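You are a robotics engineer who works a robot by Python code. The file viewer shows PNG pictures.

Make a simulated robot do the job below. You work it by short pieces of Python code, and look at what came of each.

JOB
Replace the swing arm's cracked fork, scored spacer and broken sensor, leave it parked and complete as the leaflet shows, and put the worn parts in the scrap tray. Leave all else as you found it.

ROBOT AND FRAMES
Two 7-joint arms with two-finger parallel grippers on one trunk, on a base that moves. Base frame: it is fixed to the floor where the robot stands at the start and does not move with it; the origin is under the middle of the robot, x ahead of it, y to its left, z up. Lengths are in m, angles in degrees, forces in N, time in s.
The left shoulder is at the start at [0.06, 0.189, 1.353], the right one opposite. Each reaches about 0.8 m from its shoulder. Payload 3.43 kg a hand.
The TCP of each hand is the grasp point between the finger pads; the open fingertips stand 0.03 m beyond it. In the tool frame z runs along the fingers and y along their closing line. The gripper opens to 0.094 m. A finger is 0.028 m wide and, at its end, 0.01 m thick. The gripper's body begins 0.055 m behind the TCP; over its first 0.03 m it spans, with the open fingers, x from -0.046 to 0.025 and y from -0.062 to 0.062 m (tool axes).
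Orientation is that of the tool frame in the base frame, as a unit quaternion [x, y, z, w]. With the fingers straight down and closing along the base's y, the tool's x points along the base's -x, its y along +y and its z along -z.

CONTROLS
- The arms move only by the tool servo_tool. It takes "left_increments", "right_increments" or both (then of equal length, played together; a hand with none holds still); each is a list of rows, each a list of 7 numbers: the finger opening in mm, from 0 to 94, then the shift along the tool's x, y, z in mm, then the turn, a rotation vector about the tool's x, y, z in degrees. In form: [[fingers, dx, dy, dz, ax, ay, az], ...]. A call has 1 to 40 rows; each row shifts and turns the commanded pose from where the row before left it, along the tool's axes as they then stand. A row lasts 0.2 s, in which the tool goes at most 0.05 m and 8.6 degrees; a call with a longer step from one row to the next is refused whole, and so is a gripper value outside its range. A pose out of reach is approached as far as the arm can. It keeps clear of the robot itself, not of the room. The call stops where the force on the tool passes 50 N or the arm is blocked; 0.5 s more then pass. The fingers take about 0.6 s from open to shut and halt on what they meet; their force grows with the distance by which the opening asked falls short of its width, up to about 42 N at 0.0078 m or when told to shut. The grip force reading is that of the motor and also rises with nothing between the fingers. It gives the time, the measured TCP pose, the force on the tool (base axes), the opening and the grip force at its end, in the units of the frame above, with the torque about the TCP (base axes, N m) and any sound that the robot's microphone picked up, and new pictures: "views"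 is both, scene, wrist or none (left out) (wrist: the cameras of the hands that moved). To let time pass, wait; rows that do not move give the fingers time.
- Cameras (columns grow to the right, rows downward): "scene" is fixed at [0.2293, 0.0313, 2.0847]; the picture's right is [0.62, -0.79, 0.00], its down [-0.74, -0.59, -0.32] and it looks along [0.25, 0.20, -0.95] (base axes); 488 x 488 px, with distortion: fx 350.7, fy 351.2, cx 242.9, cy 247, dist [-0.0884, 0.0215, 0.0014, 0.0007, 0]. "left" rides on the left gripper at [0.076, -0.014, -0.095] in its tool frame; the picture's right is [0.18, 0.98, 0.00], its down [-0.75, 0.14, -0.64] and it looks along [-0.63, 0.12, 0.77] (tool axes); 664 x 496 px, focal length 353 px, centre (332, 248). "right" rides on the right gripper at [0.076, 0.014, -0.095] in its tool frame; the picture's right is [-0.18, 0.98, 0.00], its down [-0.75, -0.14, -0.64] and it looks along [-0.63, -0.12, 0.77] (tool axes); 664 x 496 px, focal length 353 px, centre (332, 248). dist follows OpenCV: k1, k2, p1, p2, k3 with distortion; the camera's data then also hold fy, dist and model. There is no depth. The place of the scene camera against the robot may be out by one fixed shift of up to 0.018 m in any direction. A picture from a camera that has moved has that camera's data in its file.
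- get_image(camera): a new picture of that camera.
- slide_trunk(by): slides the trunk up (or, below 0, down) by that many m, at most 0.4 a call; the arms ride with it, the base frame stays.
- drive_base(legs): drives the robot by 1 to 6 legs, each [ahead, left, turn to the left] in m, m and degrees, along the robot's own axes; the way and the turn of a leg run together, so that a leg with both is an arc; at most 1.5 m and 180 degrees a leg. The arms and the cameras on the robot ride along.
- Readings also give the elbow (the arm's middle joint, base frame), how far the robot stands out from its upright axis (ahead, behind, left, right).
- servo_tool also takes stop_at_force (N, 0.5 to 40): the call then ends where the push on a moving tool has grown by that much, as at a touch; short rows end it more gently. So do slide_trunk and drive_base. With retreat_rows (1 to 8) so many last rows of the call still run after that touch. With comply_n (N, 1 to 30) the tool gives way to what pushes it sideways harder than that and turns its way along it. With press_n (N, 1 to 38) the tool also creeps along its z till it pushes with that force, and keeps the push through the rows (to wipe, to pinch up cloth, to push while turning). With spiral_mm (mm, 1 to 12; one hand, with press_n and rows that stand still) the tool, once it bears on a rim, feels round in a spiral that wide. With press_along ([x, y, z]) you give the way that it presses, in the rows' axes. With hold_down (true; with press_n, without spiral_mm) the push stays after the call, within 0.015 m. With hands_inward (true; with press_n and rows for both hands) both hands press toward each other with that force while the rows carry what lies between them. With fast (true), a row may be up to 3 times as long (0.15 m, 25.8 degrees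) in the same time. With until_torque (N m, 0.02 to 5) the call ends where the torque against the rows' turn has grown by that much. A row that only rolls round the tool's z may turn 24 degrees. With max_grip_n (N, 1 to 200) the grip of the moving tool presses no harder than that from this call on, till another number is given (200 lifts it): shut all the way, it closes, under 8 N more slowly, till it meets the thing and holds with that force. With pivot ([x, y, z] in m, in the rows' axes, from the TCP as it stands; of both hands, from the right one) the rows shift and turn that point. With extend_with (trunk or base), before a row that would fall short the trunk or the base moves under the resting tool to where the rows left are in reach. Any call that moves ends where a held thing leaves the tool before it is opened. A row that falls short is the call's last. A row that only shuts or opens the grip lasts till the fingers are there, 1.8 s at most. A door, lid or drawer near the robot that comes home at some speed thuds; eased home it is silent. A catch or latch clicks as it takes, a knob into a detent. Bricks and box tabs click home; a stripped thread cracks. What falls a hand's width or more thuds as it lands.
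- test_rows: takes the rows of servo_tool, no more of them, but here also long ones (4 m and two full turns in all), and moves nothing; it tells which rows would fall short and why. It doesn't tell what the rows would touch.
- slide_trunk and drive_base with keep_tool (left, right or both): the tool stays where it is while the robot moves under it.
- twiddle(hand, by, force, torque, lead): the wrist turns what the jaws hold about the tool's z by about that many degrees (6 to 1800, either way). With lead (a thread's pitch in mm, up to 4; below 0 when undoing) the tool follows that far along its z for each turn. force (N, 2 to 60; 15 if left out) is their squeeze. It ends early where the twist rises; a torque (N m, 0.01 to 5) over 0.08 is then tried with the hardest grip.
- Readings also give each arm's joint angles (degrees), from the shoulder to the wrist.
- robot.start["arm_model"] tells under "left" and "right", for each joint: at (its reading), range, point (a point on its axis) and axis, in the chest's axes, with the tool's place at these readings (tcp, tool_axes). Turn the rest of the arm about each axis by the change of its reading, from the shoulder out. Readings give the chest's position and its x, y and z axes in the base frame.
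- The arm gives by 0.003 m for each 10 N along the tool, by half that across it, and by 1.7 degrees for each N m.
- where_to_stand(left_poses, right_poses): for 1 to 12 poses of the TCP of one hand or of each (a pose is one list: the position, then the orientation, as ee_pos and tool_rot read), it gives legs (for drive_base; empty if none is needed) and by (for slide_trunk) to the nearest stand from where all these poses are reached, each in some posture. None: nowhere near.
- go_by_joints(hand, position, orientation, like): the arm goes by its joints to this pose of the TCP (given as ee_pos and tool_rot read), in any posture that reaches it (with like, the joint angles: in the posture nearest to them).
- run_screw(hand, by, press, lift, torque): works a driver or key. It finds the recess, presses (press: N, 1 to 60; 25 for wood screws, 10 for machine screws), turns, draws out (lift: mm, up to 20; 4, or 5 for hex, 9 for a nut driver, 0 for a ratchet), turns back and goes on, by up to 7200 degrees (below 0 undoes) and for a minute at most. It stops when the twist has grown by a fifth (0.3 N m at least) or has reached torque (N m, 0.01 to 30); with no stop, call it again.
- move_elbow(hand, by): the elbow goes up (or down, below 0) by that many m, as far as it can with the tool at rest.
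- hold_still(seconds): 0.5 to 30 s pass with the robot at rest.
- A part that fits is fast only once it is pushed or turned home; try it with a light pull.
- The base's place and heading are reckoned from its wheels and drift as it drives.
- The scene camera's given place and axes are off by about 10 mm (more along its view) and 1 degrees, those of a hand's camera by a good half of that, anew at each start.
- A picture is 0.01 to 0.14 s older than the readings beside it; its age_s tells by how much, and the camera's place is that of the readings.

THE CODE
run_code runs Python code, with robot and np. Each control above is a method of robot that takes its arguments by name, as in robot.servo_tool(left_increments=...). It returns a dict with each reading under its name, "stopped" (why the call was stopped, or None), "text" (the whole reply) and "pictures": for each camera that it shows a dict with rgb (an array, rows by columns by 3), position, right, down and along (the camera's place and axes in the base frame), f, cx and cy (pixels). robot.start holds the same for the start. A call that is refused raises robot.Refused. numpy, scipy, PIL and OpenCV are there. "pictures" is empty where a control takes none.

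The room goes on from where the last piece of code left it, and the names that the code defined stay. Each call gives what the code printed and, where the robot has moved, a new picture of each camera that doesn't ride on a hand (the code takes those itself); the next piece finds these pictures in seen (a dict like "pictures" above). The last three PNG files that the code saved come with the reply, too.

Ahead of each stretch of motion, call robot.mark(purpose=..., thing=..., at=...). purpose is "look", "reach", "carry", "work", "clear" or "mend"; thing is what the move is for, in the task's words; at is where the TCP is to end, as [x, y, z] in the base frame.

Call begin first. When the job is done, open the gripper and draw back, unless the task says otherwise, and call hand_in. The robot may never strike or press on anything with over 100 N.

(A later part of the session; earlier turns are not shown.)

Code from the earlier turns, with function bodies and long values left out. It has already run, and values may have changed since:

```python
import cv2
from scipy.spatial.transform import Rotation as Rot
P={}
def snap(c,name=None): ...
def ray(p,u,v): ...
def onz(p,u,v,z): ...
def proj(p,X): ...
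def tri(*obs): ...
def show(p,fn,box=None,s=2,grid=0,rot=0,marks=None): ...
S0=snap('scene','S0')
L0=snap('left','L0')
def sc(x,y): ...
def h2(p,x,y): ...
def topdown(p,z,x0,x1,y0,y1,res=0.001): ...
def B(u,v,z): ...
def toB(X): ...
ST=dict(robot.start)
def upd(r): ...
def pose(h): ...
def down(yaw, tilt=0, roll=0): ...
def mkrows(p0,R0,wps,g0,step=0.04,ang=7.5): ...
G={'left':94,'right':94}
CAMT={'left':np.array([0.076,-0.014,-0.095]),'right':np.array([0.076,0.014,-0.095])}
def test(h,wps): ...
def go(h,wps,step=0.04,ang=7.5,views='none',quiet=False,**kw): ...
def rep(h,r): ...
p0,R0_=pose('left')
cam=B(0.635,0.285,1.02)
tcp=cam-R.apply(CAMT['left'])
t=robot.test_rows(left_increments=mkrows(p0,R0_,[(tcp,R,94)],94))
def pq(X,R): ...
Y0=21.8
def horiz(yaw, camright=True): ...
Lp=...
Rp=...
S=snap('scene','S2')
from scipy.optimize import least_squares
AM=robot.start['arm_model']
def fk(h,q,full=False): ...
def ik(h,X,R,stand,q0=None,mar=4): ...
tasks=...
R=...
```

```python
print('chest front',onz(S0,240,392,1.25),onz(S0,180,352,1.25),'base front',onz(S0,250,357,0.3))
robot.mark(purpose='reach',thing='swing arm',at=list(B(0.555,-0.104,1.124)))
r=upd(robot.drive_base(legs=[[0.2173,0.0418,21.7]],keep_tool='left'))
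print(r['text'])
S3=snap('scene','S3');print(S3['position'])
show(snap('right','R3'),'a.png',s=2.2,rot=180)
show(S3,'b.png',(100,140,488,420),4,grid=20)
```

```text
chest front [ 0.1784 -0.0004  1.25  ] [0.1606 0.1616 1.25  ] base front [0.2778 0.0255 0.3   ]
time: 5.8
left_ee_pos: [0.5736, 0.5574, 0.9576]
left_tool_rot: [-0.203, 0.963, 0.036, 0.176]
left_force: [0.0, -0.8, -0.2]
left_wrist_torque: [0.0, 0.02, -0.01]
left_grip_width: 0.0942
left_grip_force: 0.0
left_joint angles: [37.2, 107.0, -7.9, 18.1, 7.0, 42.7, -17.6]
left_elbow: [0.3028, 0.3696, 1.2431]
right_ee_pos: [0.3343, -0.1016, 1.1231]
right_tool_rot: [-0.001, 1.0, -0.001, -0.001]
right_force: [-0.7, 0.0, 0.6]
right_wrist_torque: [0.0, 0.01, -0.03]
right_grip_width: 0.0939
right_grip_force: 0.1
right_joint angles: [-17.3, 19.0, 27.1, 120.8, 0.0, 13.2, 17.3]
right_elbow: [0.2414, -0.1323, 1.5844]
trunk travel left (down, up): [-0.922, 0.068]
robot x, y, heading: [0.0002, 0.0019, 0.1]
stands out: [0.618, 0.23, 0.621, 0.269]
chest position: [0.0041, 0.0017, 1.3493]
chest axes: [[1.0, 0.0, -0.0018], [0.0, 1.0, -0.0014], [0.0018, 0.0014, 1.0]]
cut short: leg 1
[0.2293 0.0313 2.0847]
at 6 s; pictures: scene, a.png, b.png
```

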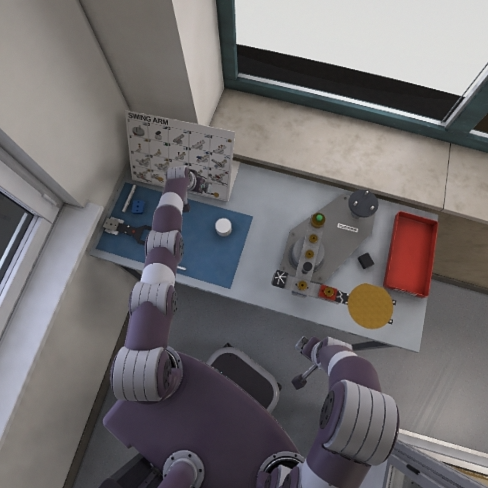

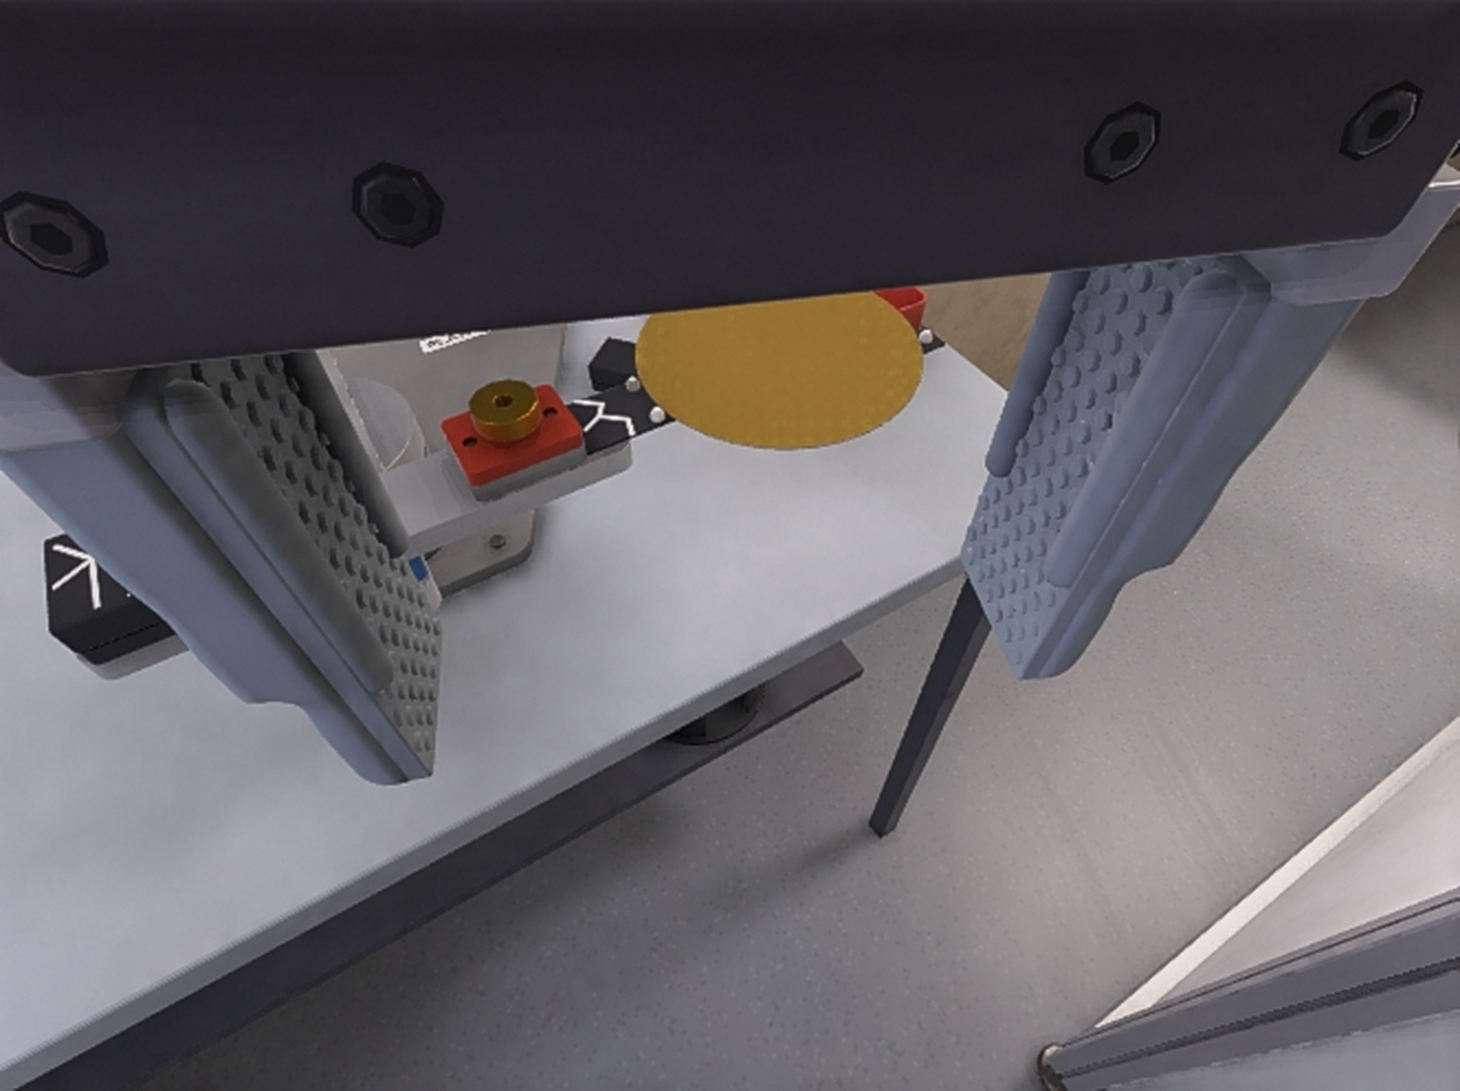

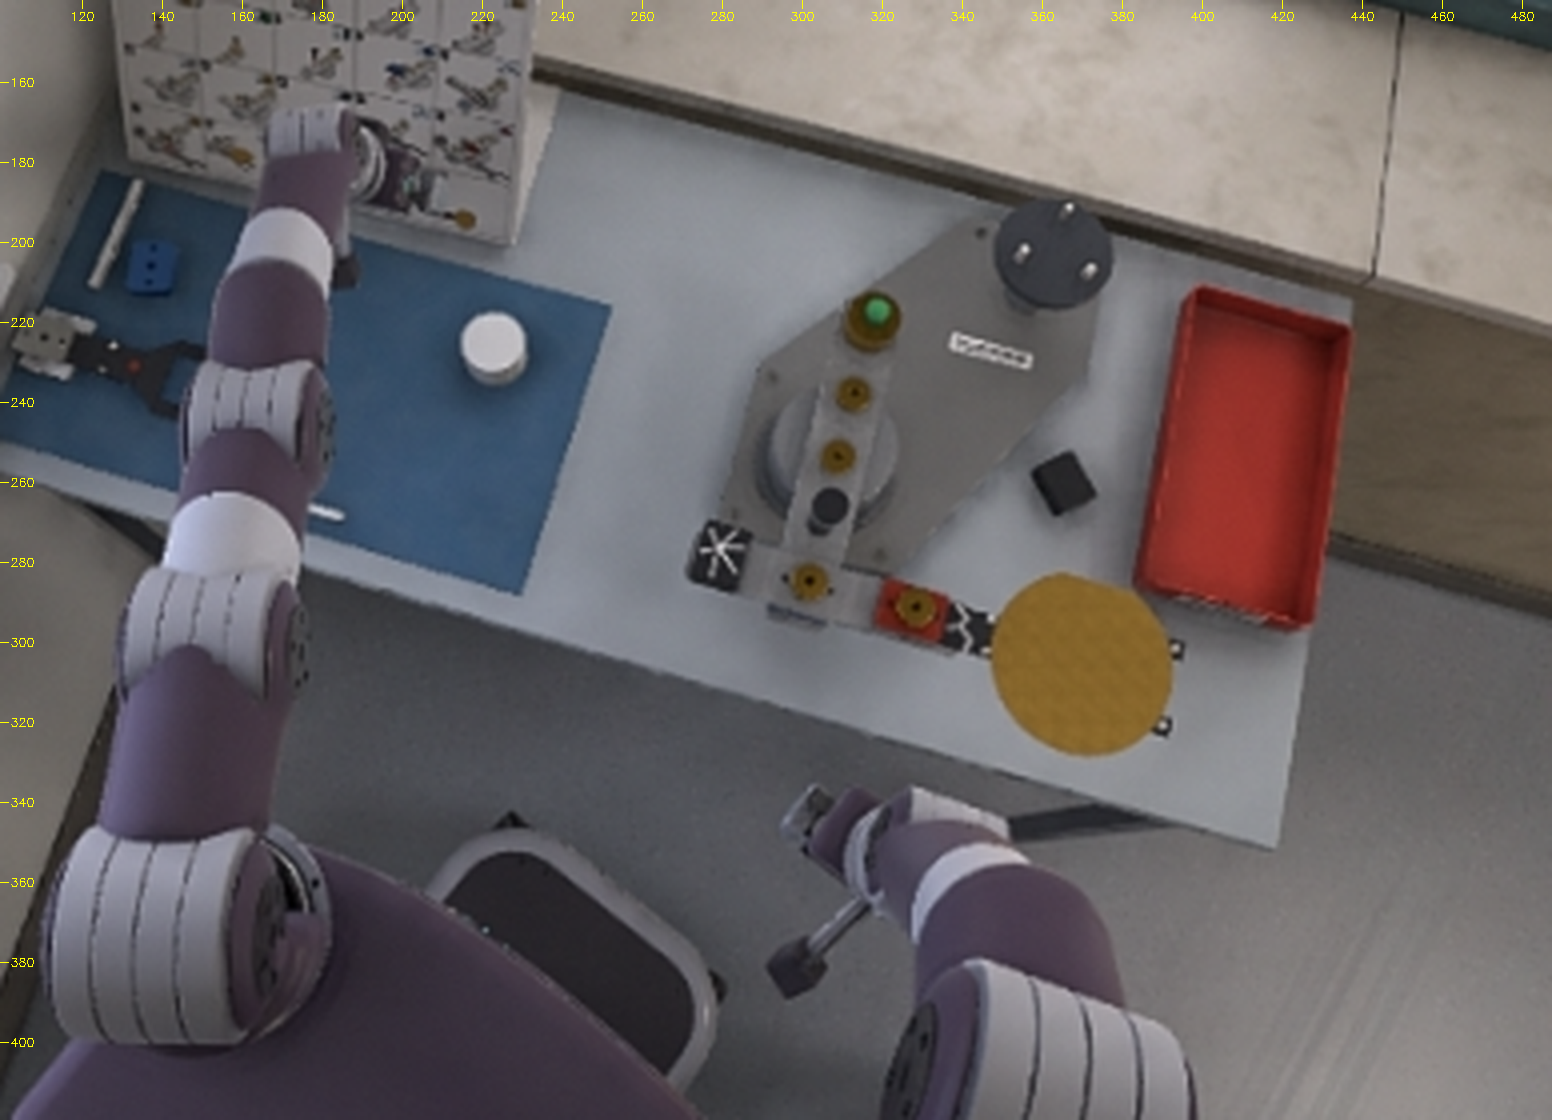

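```python
print('thing under bench on floor',toB(onz(P['R3'],272,191,0)),'at .3',toB(onz(P['R3'],272,191,0.3)),'leg',toB(onz(P['R3'],262,117,0)))
tcp=np.array([0.41,0.41,1.03]);R=down(50)
robot.mark(purpose='reach',thing='new spacer',at=list(B(0.63,0.41,1.03)))
r=go('left',[(tcp,R,94)])
show(snap('left','L3'),'a.png',s=2.2,rot=180)
r=upd(robot.drive_base(legs=[[0.2173,0.0418,21.7]]))
print(r['text'])
S4=snap('scene','S4');print(S4['position'])
show(snap('right','R4'),'b.png',s=2.2,rot=180)
show(snap('left','L4'),'c.png',s=2.2,rot=180)
```

```text
thing under bench on floor [ 0.6873 -0.7657  0.    ] at .3 [ 0.5692 -0.6208  0.3   ] leg [ 0.4402 -0.612   0.    ]
left stop: None | B [0.5332 0.2288 1.0285] F [-0.1, -0.3, -0.2] T [-0.05, 0.01, -0.02] w 0.0942 gf 0.0
    ["left joints allow a turn about the tool's z of: [190.0, -150.0]"]
time: 10.3
left_ee_pos: [0.4319, 0.613, 1.0289]
left_tool_rot: [-0.584, 0.812, -0.001, 0.0]
left_force: [-0.4, 0.4, 0.3]
left_wrist_torque: [0.02, 0.02, 0.01]
left_grip_width: 0.0942
left_grip_force: 0.2
left_joint angles: [32.2, 45.7, 29.3, 82.6, 0.0, 22.4, 17.7]
left_elbow: [0.3484, 0.5031, 1.4721]
right_ee_pos: [0.5493, 0.1093, 1.1236]
right_tool_rot: [-0.187, 0.982, -0.002, -0.001]
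right_force: [0.6, 1.0, 0.2]
right_wrist_torque: [-0.04, -0.04, 0.03]
right_grip_width: 0.0939
right_grip_force: 0.0
right_joint angles: [-17.4, 19.6, 27.4, 120.5, -0.1, 12.5, 17.4]
right_elbow: [0.4774, 0.0513, 1.5841]
trunk travel left (down, up): [-0.926, 0.064]
robot x, y, heading: [0.2041, 0.0805, 21.4]
stands out: [0.467, 0.259, 0.461, 0.27]
chest position: [0.2032, 0.083, 1.3536]
chest axes: [[0.9296, 0.3686, -0.0016], [-0.3686, 0.9296, -0.001], [0.0012, 0.0015, 1.0]]
[0.2293 0.0313 2.0847]
at 10 s; pictures: scene, a.png, b.png, c.png
```

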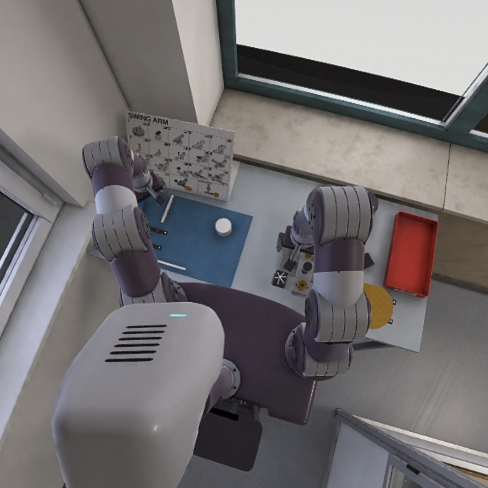

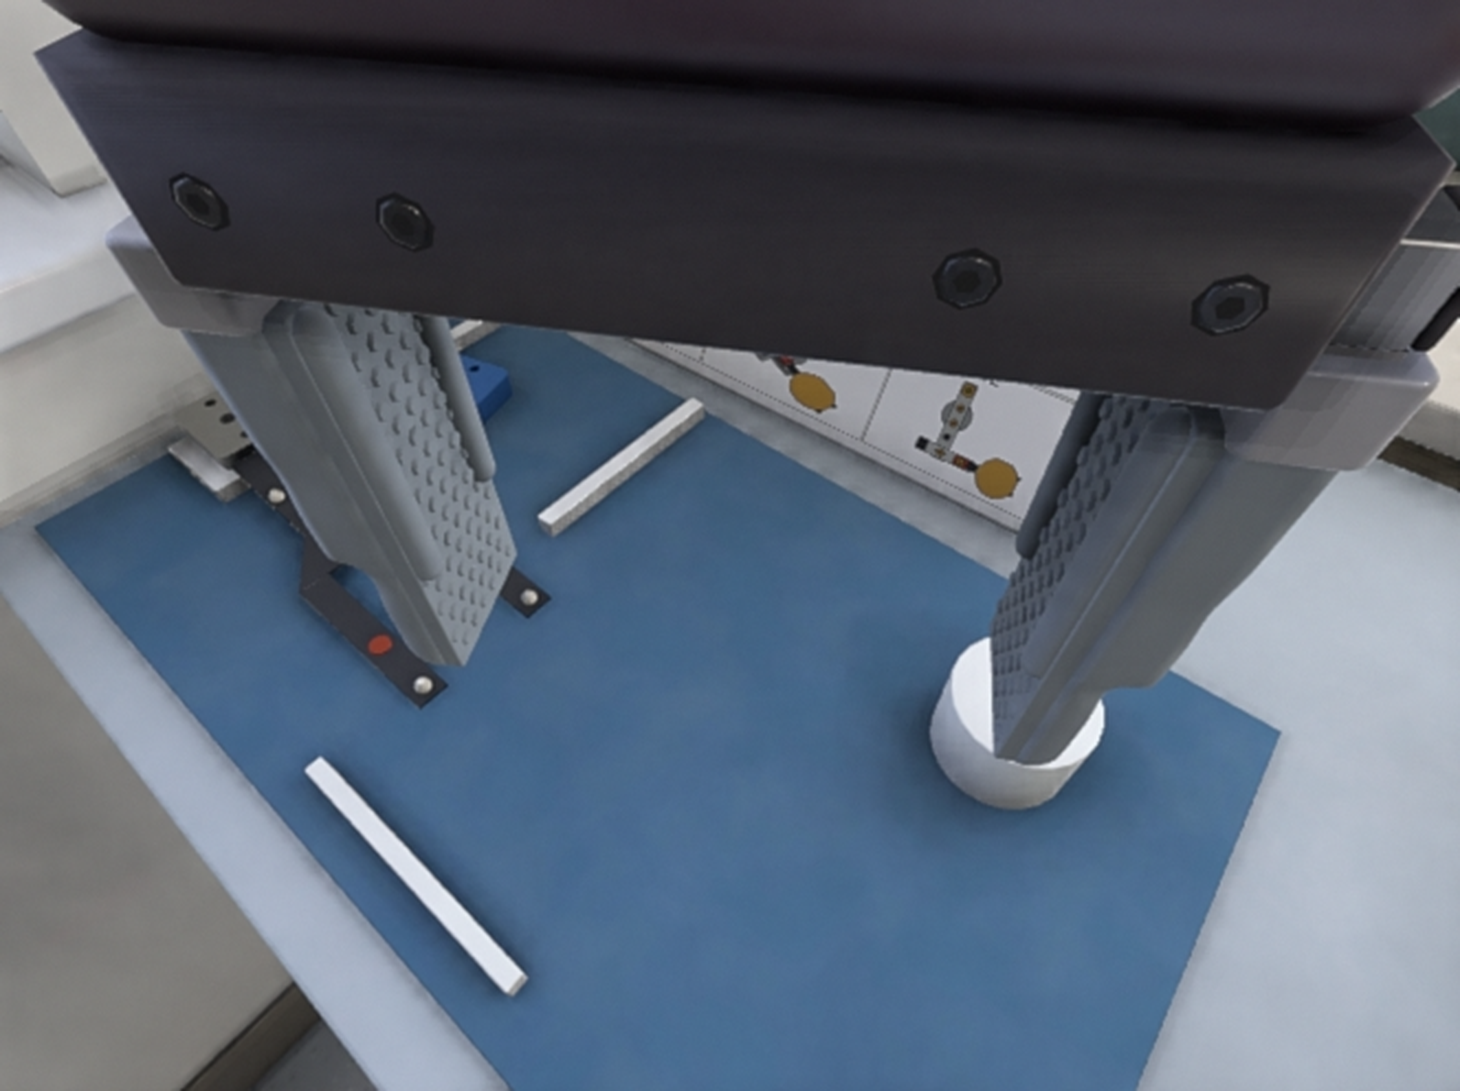

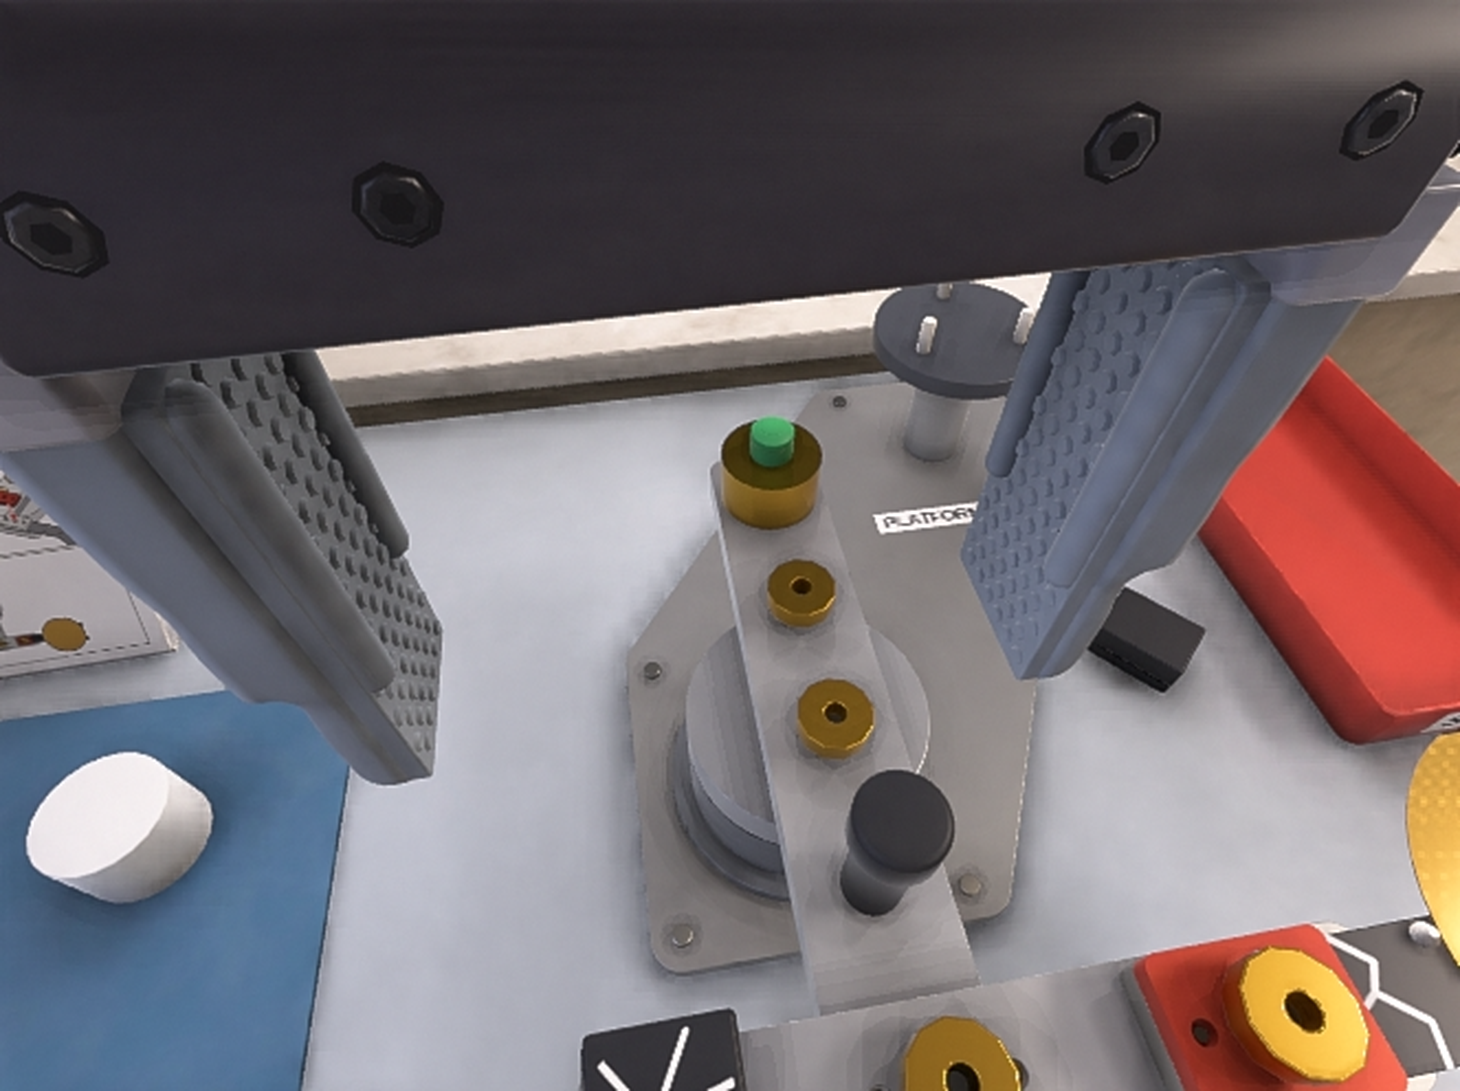

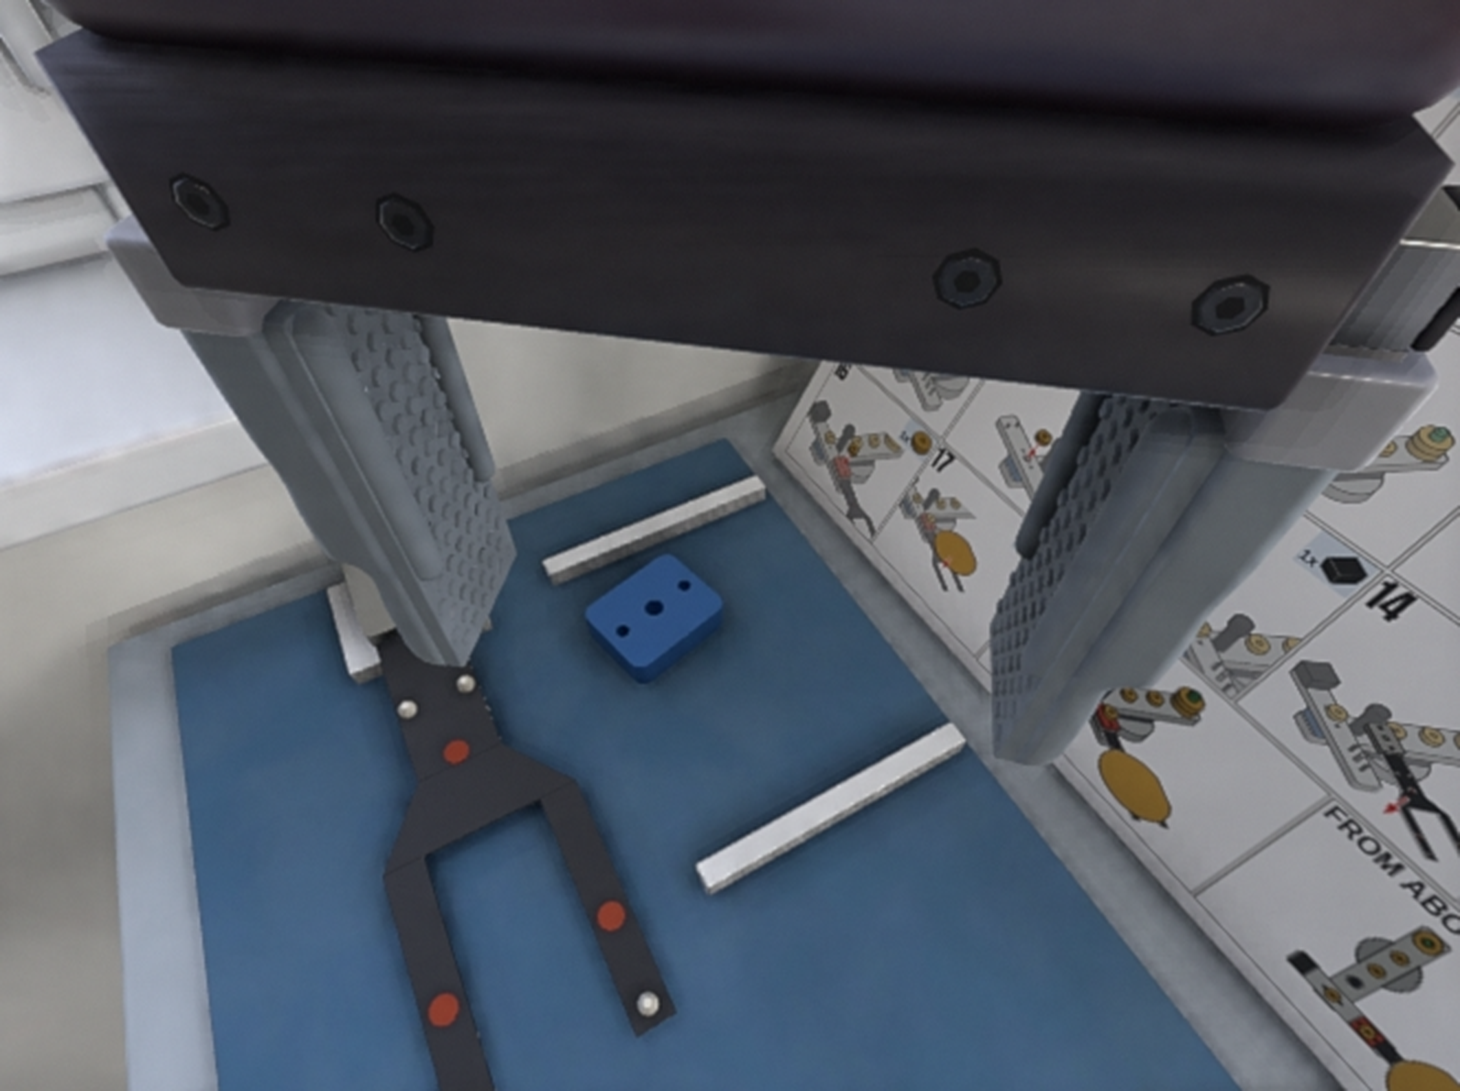

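```python
def rr(n,x,y,s=2.2): return (P[n],664-x/s-.5,496-y/s-.5)
def T(name,*o):
    X,e=tri(*o);print(name,toB(X),e*1000);return X
def s8(x,y): return (S0,260+x/8-.5,180+y/8-.5)
T('matBR',h2(L0,738,531),rr('L3',1280,733));T('matBR+S',h2(L0,738,531),rr('L3',1280,733),sc(691,506))
T('matFL',rr('L3',37,527),rr('L4',172,650))
T('pin back',h2(L0,1177,293),rr('L3',529,597),rr('L4',647,1003))
T('pin front',h2(L0,1206,194),rr('L3',423,685))
T('pin neck',rr('L3',276,495),rr('L4',407,709))
T('red front',h2(L0,1266,184),rr('L3',379,644),rr('L4',443,1009))
T('blue hole',rr('L3',474,369),rr('L4',684,585))
T('fork nut',rr('R3',503,401),rr('R4',1303,1011))
T('fork nut',rr('R3',503,401),rr('R4',1303,1011),h2(L0,53,493))
T('clamp hole',rr('R3',470,441),rr('R4',1203,1032))
T('neck pin',rr('R3',632,383),rr('R4',1426,933))
T('screw FR',rr('R3',497,541),rr('R4',970,885))
T('screw FL',h2(L0,480,399),rr('R4',680,936))
T('screw BL',h2(L0,537,540),rr('R4',652,671))
T('link nut',s8(339,841),rr('R4',962,1077))
T('fork nut',s8(552,893),rr('R4',1303,1011))
T('knob',s8(381,690),rr('R4',901,818))
T('hubnut1',s8(396,592),rr('R4',835,712))
T('hubnut2',s8(428,465),rr('R4',801,586))
T('green',s8(475,298),rr('R4',772,431))
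T('station pinL',s8(769,179),rr('R4',929,319))
T('station pinR',s8(901,216),rr('R4',1027,311))
T('station screw',s8(682,146),rr('R4',839,402))
T('white top',sc(574,543),rr('R4',99,815))
T('sill',rr('L3',60,193),rr('L4',0,0)) if 0 else None
```

```text
matBR [0.7681 0.0797 0.7828] [0.1337 0.1337]
matBR+S [0.7942 0.0737 0.7541] [4.7212 2.6879 2.3972]
matFL [0.4543 0.6492 0.8046] [0.2337 0.2337]
pin back [0.5896 0.4005 0.8052] [3.7665 2.4272 1.5988]
pin front [0.5235 0.3963 0.8112] [2.7598 2.7598]
pin neck [0.5461 0.5525 0.8182] [0.4883 0.4883]
red front [0.5255 0.4344 0.8066] [3.8125 2.5969 1.2907]
blue hole [0.6804 0.5484 0.824 ] [0.3784 0.3784]
fork nut [ 0.4824 -0.2352  0.9977] [1.0573 1.0573]
fork nut [ 0.4841 -0.2352  0.9944] [2.5458 2.0752 3.1274]
clamp hole [ 0.4836 -0.2166  0.9825] [1.1481 1.1481]
neck pin [ 0.4944 -0.3018  0.9709] [1.1938 1.1938]
screw FR [ 0.5651 -0.2243  0.8273] [0.7999 0.7999]
screw FL [ 0.5696 -0.0833  0.8212] [0.5893 0.5893]
screw BL [ 0.7166 -0.0884  0.8155] [1.2388 1.2388]
link nut [ 0.4931 -0.1531  1.0181] [15.0195 15.0195]
fork nut [ 0.4966 -0.246   0.9949] [16.5348 16.5348]
knob [ 0.5882 -0.1781  0.9102] [12.432 12.432]
hubnut1 [ 0.6819 -0.1883  0.8019] [4.553 4.553]
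hubnut2 [ 0.729  -0.1793  0.8622] [0.7295 0.7295]
green [ 0.7846 -0.1735  0.932 ] [2.4361 2.4361]
station pinL [ 0.8848 -0.2975  0.9226] [2.5436 2.5436]
station pinR [ 0.8803 -0.361   0.9255] [5.1281 5.1281]
station screw [ 0.9688 -0.2773  0.7865] [1.0401 1.0401]
white top [0.6599 0.1539 0.8881] [11.2243 11.2243]
at 10 s; pictures: none, as the robot has not moved
```

```python
OBS=[]  # (picture name, point name, u, v, sigma)
def ob(pn,name,u,v,s=0.7): OBS.append((pn,name,u,v,s))
def obr(pn,name,x,y,sc_=2.2,s=0.7): ob(pn,name,664-x/sc_-.5,496-y/sc_-.5,s)
def obh(pn,name,x,y,s=0.7): ob(pn,name,x/2-.5,y/2-.5,s)
def obs8(name,x,y): ob('S0',name,260+x/8-.5,180+y/8-.5,0.4)
def obs4(name,x,y): ob('S0',name,80+x/4-.5,90+y/4-.5,0.5)
obh('L0','matBR',738,531);obr('L3','matBR',1280,733);obs4('matBR',691,506)
obh('L0','matFR',683,161);ob('S0','matFR',40+1141/6-.5,140+893/6-.5,.5)
obr('L3','matFL',37,527);obr('L4','matFL',172,650);obs4('matFL',63,634)
obr('L4','matBL',726,438);obs4('matBL',181,371)
obh('L0','pinB',1177,293);obr('L3','pinB',529,597);obr('L4','pinB',647,1003);obs4('pinB',341,572)
obh('L0','pinF',1206,194);obr('L3','pinF',423,685)
obr('L3','pinNF',276,495);obr('L4','pinNF',407,709)
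obh('L0','redF',1266,184);obr('L3','redF',379,644);obr('L4','redF',443,1009)
obh('L0','redB',1232,285);obr('L4','redB',611,916);obs4('redB',310,563)
obr('L4','redN',456,751);obs4('redN',213,566)
obr('L3','bh3',474,369);obr('L4','bh3',684,585);ob('S0','bh3',40+591/6-.5,140+372/6-.5,.5)
obr('L4','bh2',653,608);ob('S0','bh2',40+586/6-.5,140+398/6-.5,.5)
obr('R3','fnut',503,401);obr('R4','fnut',1303,1011);obh('L0','fnut',53,493);obs8('fnut',552,893);obh('R0','fnut',873,626)
obr('R3','ch1',470,441);obr('R4','ch1',1203,1032);obh('L0','ch1',108,470);obh('R0','ch1',901,589)
obr('R3','opinNB',632,383);obr('R4','opinNB',1426,933)
obr('R3','sFR',497,541);obr('R4','sFR',970,885);obs8('sFR',481,788)
obh('L0','sFL',480,399);obr('R4','sFL',680,936);obs8('sFL',189,708)
obh('L0','sBL',537,540);obr('R4','sBL',652,671);obs8('sBL',263,434)
obs8('lnut',339,841);obr('R4','lnut',962,1077)
obs8('knob',381,690);obr('R4','knob',901,818)
obs8('hn1',396,592);obr('R4','hn1',835,712)
obs8('hn2',428,465);obr('R4','hn2',801,586);obh('L0','hn2',398,630)
obs8('green',475,298);obr('R4','green',772,431)
obs8('stL',769,179);obr('R4','stL',929,319)
obs8('stR',901,216);obr('R4','stR',1027,311,s=1.5)
obs8('sBB',682,146);obr('R4','sBB',839,402)
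obs4('white',574,543);obr('R4','white',99,815,s=1.5)
obs8('opinTF',1046,1130);obr('R3','opinTF',926,336)
obr('L2','leafBR',1193,1096,2.4);obr('R4','leafBR',178,653);obs4('leafBR',594,443)
# same-gripper features: name, side(+1 = tool +y), picture px
FING={'left':[('s1',1,216,219),('s2',1,441,242),('s2',-1,1056,304),('s1',-1,1342,333),('t1',1,506,724),('t1',-1,1088,822),('t2',1,562,600),('t2',-1,1080,682)],
      'right':[('s1',1,53,235),('s2',1,397,205),('s2',-1,1122,143),('s1',-1,1381,121),('t1',1,431,775),('t1',-1,1021,677),('t2',1,442,623),('t2',-1,961,549)]}
def camR(p): return np.stack([p['right'],p['down'],p['along']],1)
# nominal camera in the tool frame, from the picture data
HE={}
for h,n in (('left','L4'),('right','R4')):
    p,R=pose(h);HE[h]=(R.inv().apply(P[n]['position']-p),R.inv().as_matrix()@camR(P[n]));print(HE[h])
OLD={'L0','L1','L2','L3','R0','R3'}
CAL={'left':np.zeros(6),'right':np.zeros(6),'scene':np.zeros(6),'odo':np.zeros(3)}
def which(n): return {'L':'left','R':'right','S':'scene'}[n[0]]
def cor(n,cal=None):
    cal=cal or CAL
    p=dict(P[n]);c=cal[which(n)];Rc=camR(p)
    pos=p['position']+Rc@c[:3];Rc=Rc@cv2.Rodrigues(c[3:].copy())[0]
    if n in OLD:
        o=cal['odo'];Ro=cv2.Rodrigues(np.array([0,0,o[2]]))[0];pos=Ro@pos+[o[0],o[1],0];Rc=Ro@Rc
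    p.update(position=pos,right=Rc[:,0],down=Rc[:,1],along=Rc[:,2]);return p
PT={};PRI=[]
FP={'s1':np.array([0.025,0.04,-0.06]),'s2':np.array([0.025,0.02,-0.06]),'t1':np.array([0.011,0.047,0.03]),'t2':np.array([-0.011,0.047,0.03])}
def BA(verbose=True):
    names=sorted({o[1] for o in OBS if sum(1 for k in OBS if k[1]==o[1])>1})
    for n in names:
        if n not in PT: PT[n]=tri(*[(cor(o[0]),o[2],o[3]) for o in OBS if o[1]==n])[0]
    obs=[o for o in OBS if o[1] in names];fk_=list(FP)
    pics=sorted({o[0] for o in obs});idx={n:i for i,n in enumerate(names)}
    grp={pn:([idx[o[1]] for o in obs if o[0]==pn],np.array([o[2:5] for o in obs if o[0]==pn]),[o[1] for o in obs if o[0]==pn]) for pn in pics}
    x0=np.r_[CAL['left'],CAL['right'],CAL['scene'],CAL['odo'],np.concatenate([FP[k] for k in fk_]),np.concatenate([PT[n] for n in names])]
    def un(x): return {'left':x[:6],'right':x[6:12],'scene':x[12:18],'odo':x[18:21]},dict(zip(fk_,x[21:33].reshape(4,3))),x[33:].reshape(-1,3)
    def f(x,lab=None):
        cal,fp,X=un(x);r=[]
        for pn in pics:
            ii,a,nn=grp[pn];e=(np.atleast_2d(proj(cor(pn,cal),X[ii]))-a[:,:2])
            if lab is not None: lab+=[(pn,n,k.round(1)) for n,k in zip(nn,e) if np.abs(k).max()>1.5]
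            r.append((e/a[:,2:]).ravel())
        for h,s in (('left',2.4),('right',2.2)):
            t,Rc=HE[h];t=t+Rc@cal[h][:3];Rc=Rc@cv2.Rodrigues(cal[h][3:].copy())[0]
            for n,sg,px,py in FING[h]:
                c=Rc.T@(fp[n]*[1,sg,1]-t);e=np.array([332+353.3*c[0]/c[2]-(664-px/s-.5),248+353.3*c[1]/c[2]-(496-py/s-.5)])
                if lab is not None and np.abs(e).max()>1.5: lab.append((h,n,e.round(1)))
                r.append(e/(0.7 if n[0]=='s' else 1.5))
            r.append(cal[h]/([.004]*3+[.01]*3))
        r.append(cal['scene']/([.015]*3+[.017]*3));r.append(cal['odo']/[.005,.005,.01])
        r.append(np.array([(fp['t1'][1]-.047)/.0007,(fp['t2'][1]-.047)/.0007,(fp['t1'][2]-.0295)/.0015,(fp['t2'][2]-fp['t1'][2])/.001,(fp['t1'][0]+fp['t2'][0])/.0015]))
        d=dict(zip(names,X))
        for g in PRI: r.append(np.atleast_1d(g(d)))
        return np.concatenate(r)
    s=least_squares(f,x0,loss='soft_l1',x_scale=0.001)
    cal,fp,X=un(s.x);CAL.update(cal);FP.update(fp);PT.update(zip(names,X))
    lab=[];f(s.x,lab)
    if verbose:
        print('cost',s.cost,len(s.fun),'bad',lab)
        for k in('left','right','scene'):print(k,CAL[k][:3]*1000,np.degrees(CAL[k][3:]))
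        print('odo',CAL['odo'],FP)
PRI.append(lambda d:np.array([d[a][2]-d['matBR'][2] for a in('matFR','matFL','matBL')]+[d[a][2]-d['sFR'][2] for a in('sFL','sBL','sBB')]+[d['hn1'][2]-d['hn2'][2],d['stL'][2]-d['stR'][2]])/0.0007)
BA()
for n in sorted(PT):print(n,toB(PT[n]))
```

```text
(array([ 0.0772, -0.0134, -0.0948]), array([[ 0.1861, -0.7535, -0.6306],
       [ 0.9825,  0.1407,  0.1217],
       [-0.0031, -0.6422,  0.7665]]))
(array([ 0.0762,  0.0144, -0.0954]), array([[-0.1832, -0.7532, -0.6318],
       [ 0.9831, -0.1415, -0.1163],
       [-0.0018, -0.6423,  0.7663]]))
cost 24.058590869281645 216 bad [('left', 's1', array([-0.3, -1.9])), ('left', 't2', array([-1.8,  0.1])), ('left', 't2', array([-1.3,  2. ]))]
left [-1.5291 -1.2986 -1.5006] [0.3867 0.4116 0.0219]
right [-2.3517 -1.9675 11.2069] [ 0.682   0.3603 -0.4134]
scene [ -8.476    4.6007 -12.6604] [-0.6348 -0.7061  0.8137]
odo [ 0.0016 -0.0003 -0.0017] {'s1': array([ 0.0255,  0.0403, -0.0637]), 's2': array([ 0.025 ,  0.0224, -0.0634]), 't1': array([0.0155, 0.0478, 0.0287]), 't2': array([-0.012 ,  0.0476,  0.0285])}
bh2 [0.6584 0.5394 0.8245]
bh3 [0.6777 0.5452 0.8227]
ch1 [ 0.4871 -0.2199  0.9692]
fnut [ 0.4861 -0.2386  0.9849]
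green [ 0.7403 -0.1584  0.9634]
hn1 [ 0.6105 -0.1567  0.9341]
hn2 [ 0.6713 -0.1578  0.9341]
knob [ 0.5506 -0.1548  0.9843]
leafBR [0.7842 0.1949 0.8003]
lnut [ 0.489  -0.1541  0.9669]
matBL [0.7548 0.6421 0.8048]
matBR [0.7451 0.0834 0.8048]
matFL [0.4509 0.6455 0.8049]
matFR [0.4416 0.0882 0.8048]
opinNB [ 0.4985 -0.3054  0.9574]
opinTF [ 0.4523 -0.4583  0.9555]
pinB [0.5863 0.3982 0.806 ]
pinF [0.523  0.4012 0.8027]
pinNF [0.5432 0.5487 0.8181]
redB [0.5865 0.4311 0.8068]
redF [0.5223 0.432  0.8075]
redN [0.5557 0.5215 0.8137]
sBB [ 0.9214 -0.2573  0.813 ]
sBL [ 0.7123 -0.0877  0.8129]
sFL [ 0.5698 -0.0848  0.813 ]
sFR [ 0.5675 -0.2261  0.8129]
stL [ 0.8473 -0.2782  0.9365]
stR [ 0.8454 -0.3396  0.9365]
white [0.6631 0.1774 0.8439]
at 10 s; pictures: none, as the robot has not moved
```

```python
show(S4,'a.png',(240,300,488,488),6,grid=20)
show(P['R3'],'b.png',(0,0,260,200),5,rot=180)
for z in (0,0.3,0.6,0.9):
    print(z,toB(onz(cor('S0'),337,411,z)),toB(onz(cor('R3'),*rr('R3',1045,1058)[1:],z)))
show(P['R3'],'c.png',(220,250,480,380),6,rot=180)
```

```text
0 [ 0.0811 -0.5949  0.    ] [ 0.0942 -0.5975  0.    ]
0.3 [ 0.1001 -0.5169  0.3   ] [ 0.1234 -0.4947  0.3   ]
0.6 [ 0.1191 -0.439   0.6   ] [ 0.1527 -0.392   0.6   ]
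0.9 [ 0.1382 -0.361   0.9   ] [ 0.182  -0.2892  0.9   ]
at 10 s; pictures: a.png, b.png, c.png
```

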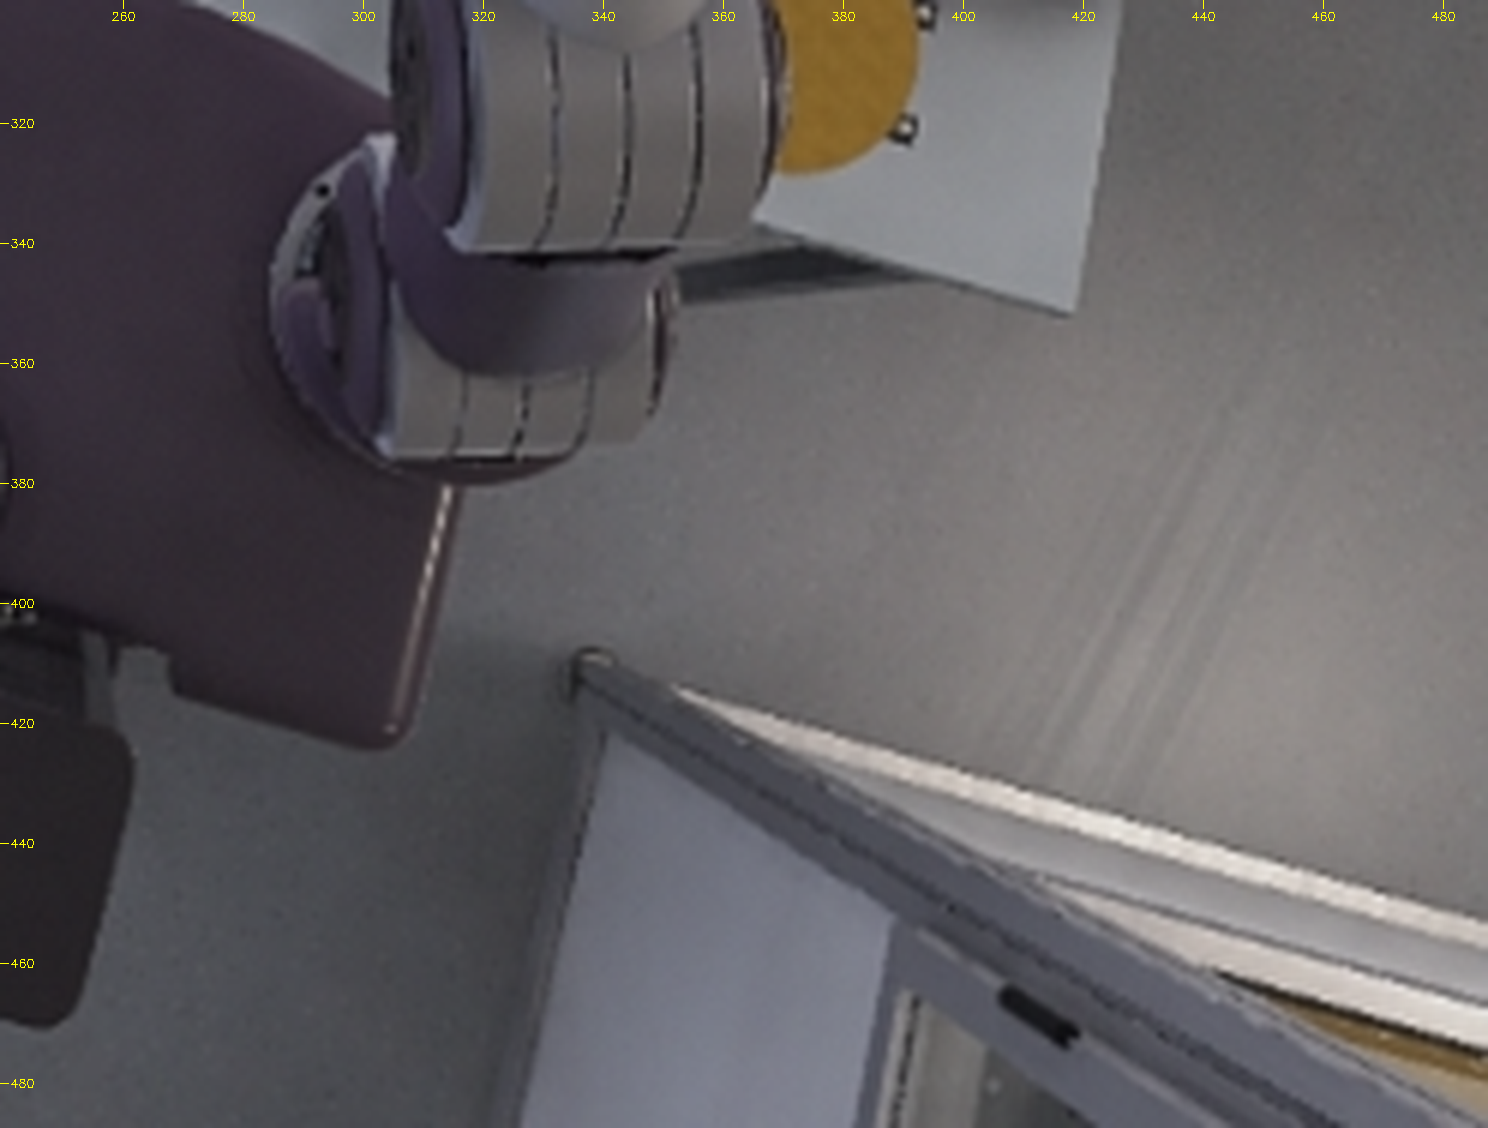

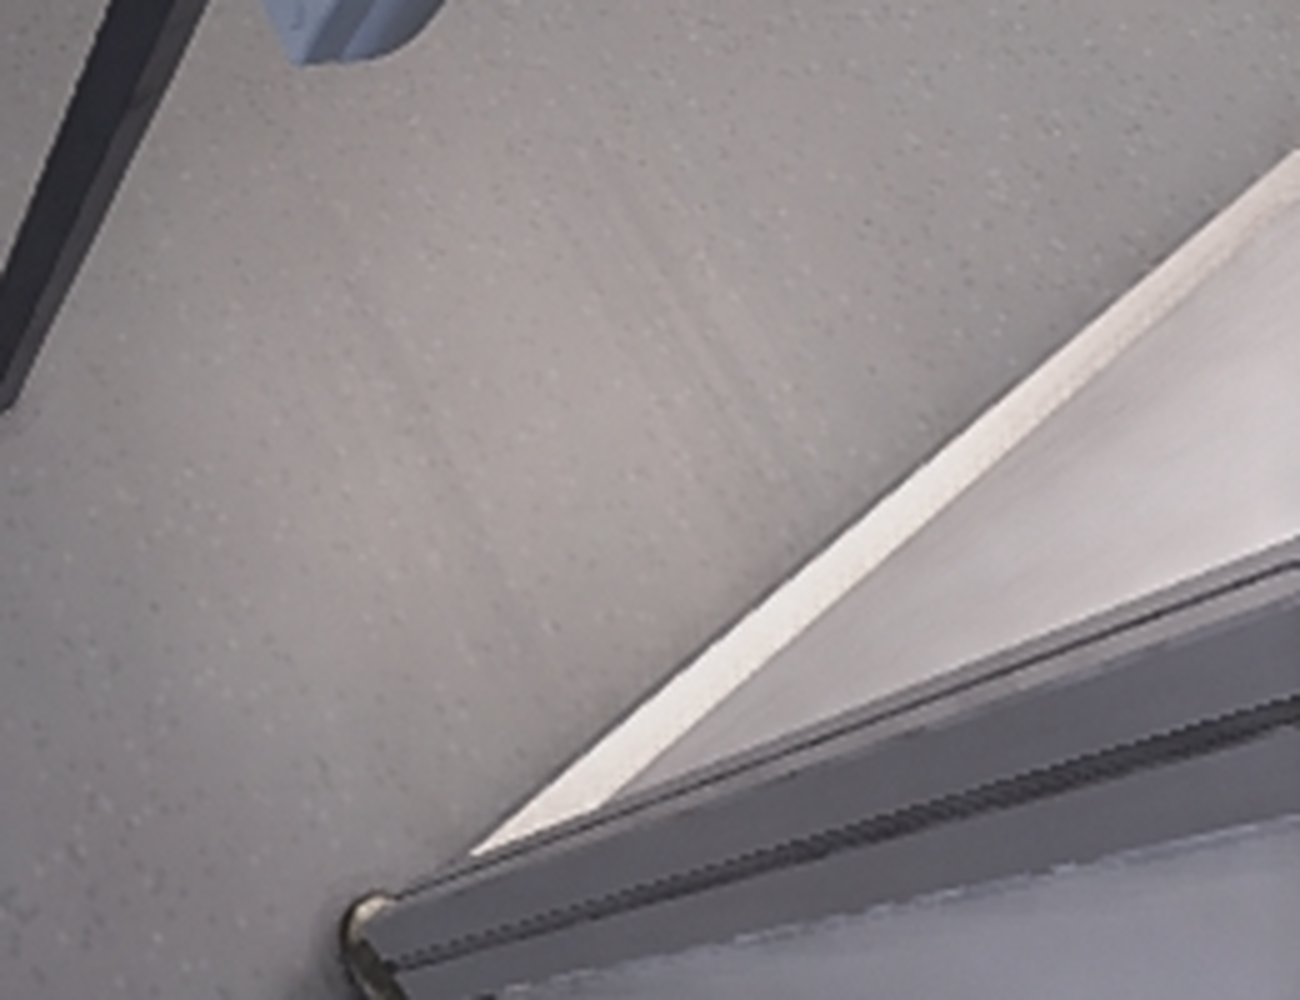

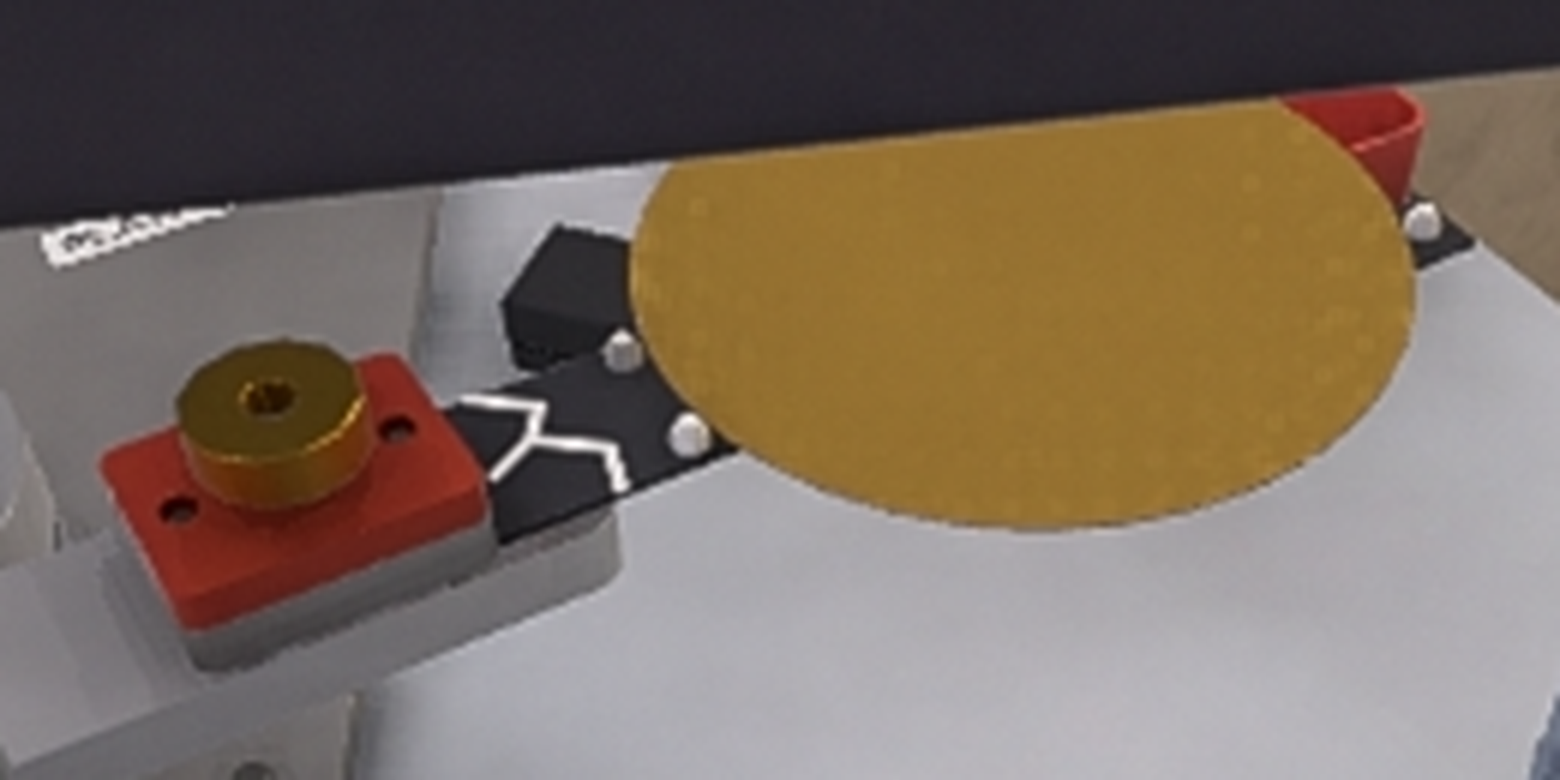

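```python
def test(h,wps,step=1,ang=90):
    p,R=pose(h)
    r=robot.test_rows(**{h+'_increments':mkrows(p,R,wps,G[h],step=step,ang=ang)})
    print(r['text'])
for nm,X in (('lnut',B(0.489,-0.154,0.983)),('fnut',B(0.486,-0.2386,1.0)),('sens',B(0.49,-0.08,0.985))):
    for yaw in (-150,-90,0,90,150):
        print(nm,yaw,end=' ');test('right',[(X+[0,0,0.05],down(Y0+yaw),45),(X,None,45)])
# wafer circle from the scene and the right camera
def wafer_fit(n,z):
    p=cor(n);a=p['rgb'].astype(int);hsv=cv2.cvtColor(p['rgb'],cv2.COLOR_RGB2HSV)
    m=((hsv[...,0]>12)&(hsv[...,0]<28)&(hsv[...,1]>120)).astype(np.uint8)
    cs,_=cv2.findContours(m,cv2.RETR_EXTERNAL,cv2.CHAIN_APPROX_NONE);c=max(cs,key=cv2.contourArea)[:,0]
    X=np.array([toB(onz(p,u,v,z)) for u,v in c])[:,:2]
    s=least_squares(lambda x:np.linalg.norm(X-x[:2],axis=1)-x[2],[*X.mean(0),0.07],loss='cauchy',f_scale=0.001)
    return s.x
for z in (0.95,0.955,0.96): print(z,wafer_fit('S0',z),wafer_fit('R3',z))
```

```text
lnut -150 every row is in reach
lnut -90 every row is in reach
lnut 0 every row is in reach
lnut 90 every row is in reach
lnut 150 every row is in reach
fnut -150 every row is in reach
fnut -90 every row is in reach
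fnut 0 every row is in reach
fnut 90 every row is in reach
fnut 150 every row is in reach
sens -150 every row is in reach
sens -90 every row is in reach
sens 0 every row is in reach
sens 90 every row is in reach
sens 150 every row is in reach
0.95 [ 0.4862 -0.3875  0.0723] [ 0.491  -0.3897  0.0759]
0.955 [ 0.485  -0.3861  0.072 ] [ 0.4856 -0.3857  0.0744]
0.96 [ 0.4838 -0.3846  0.0717] [ 0.4802 -0.3818  0.073 ]
at 10 s; pictures: scene
```

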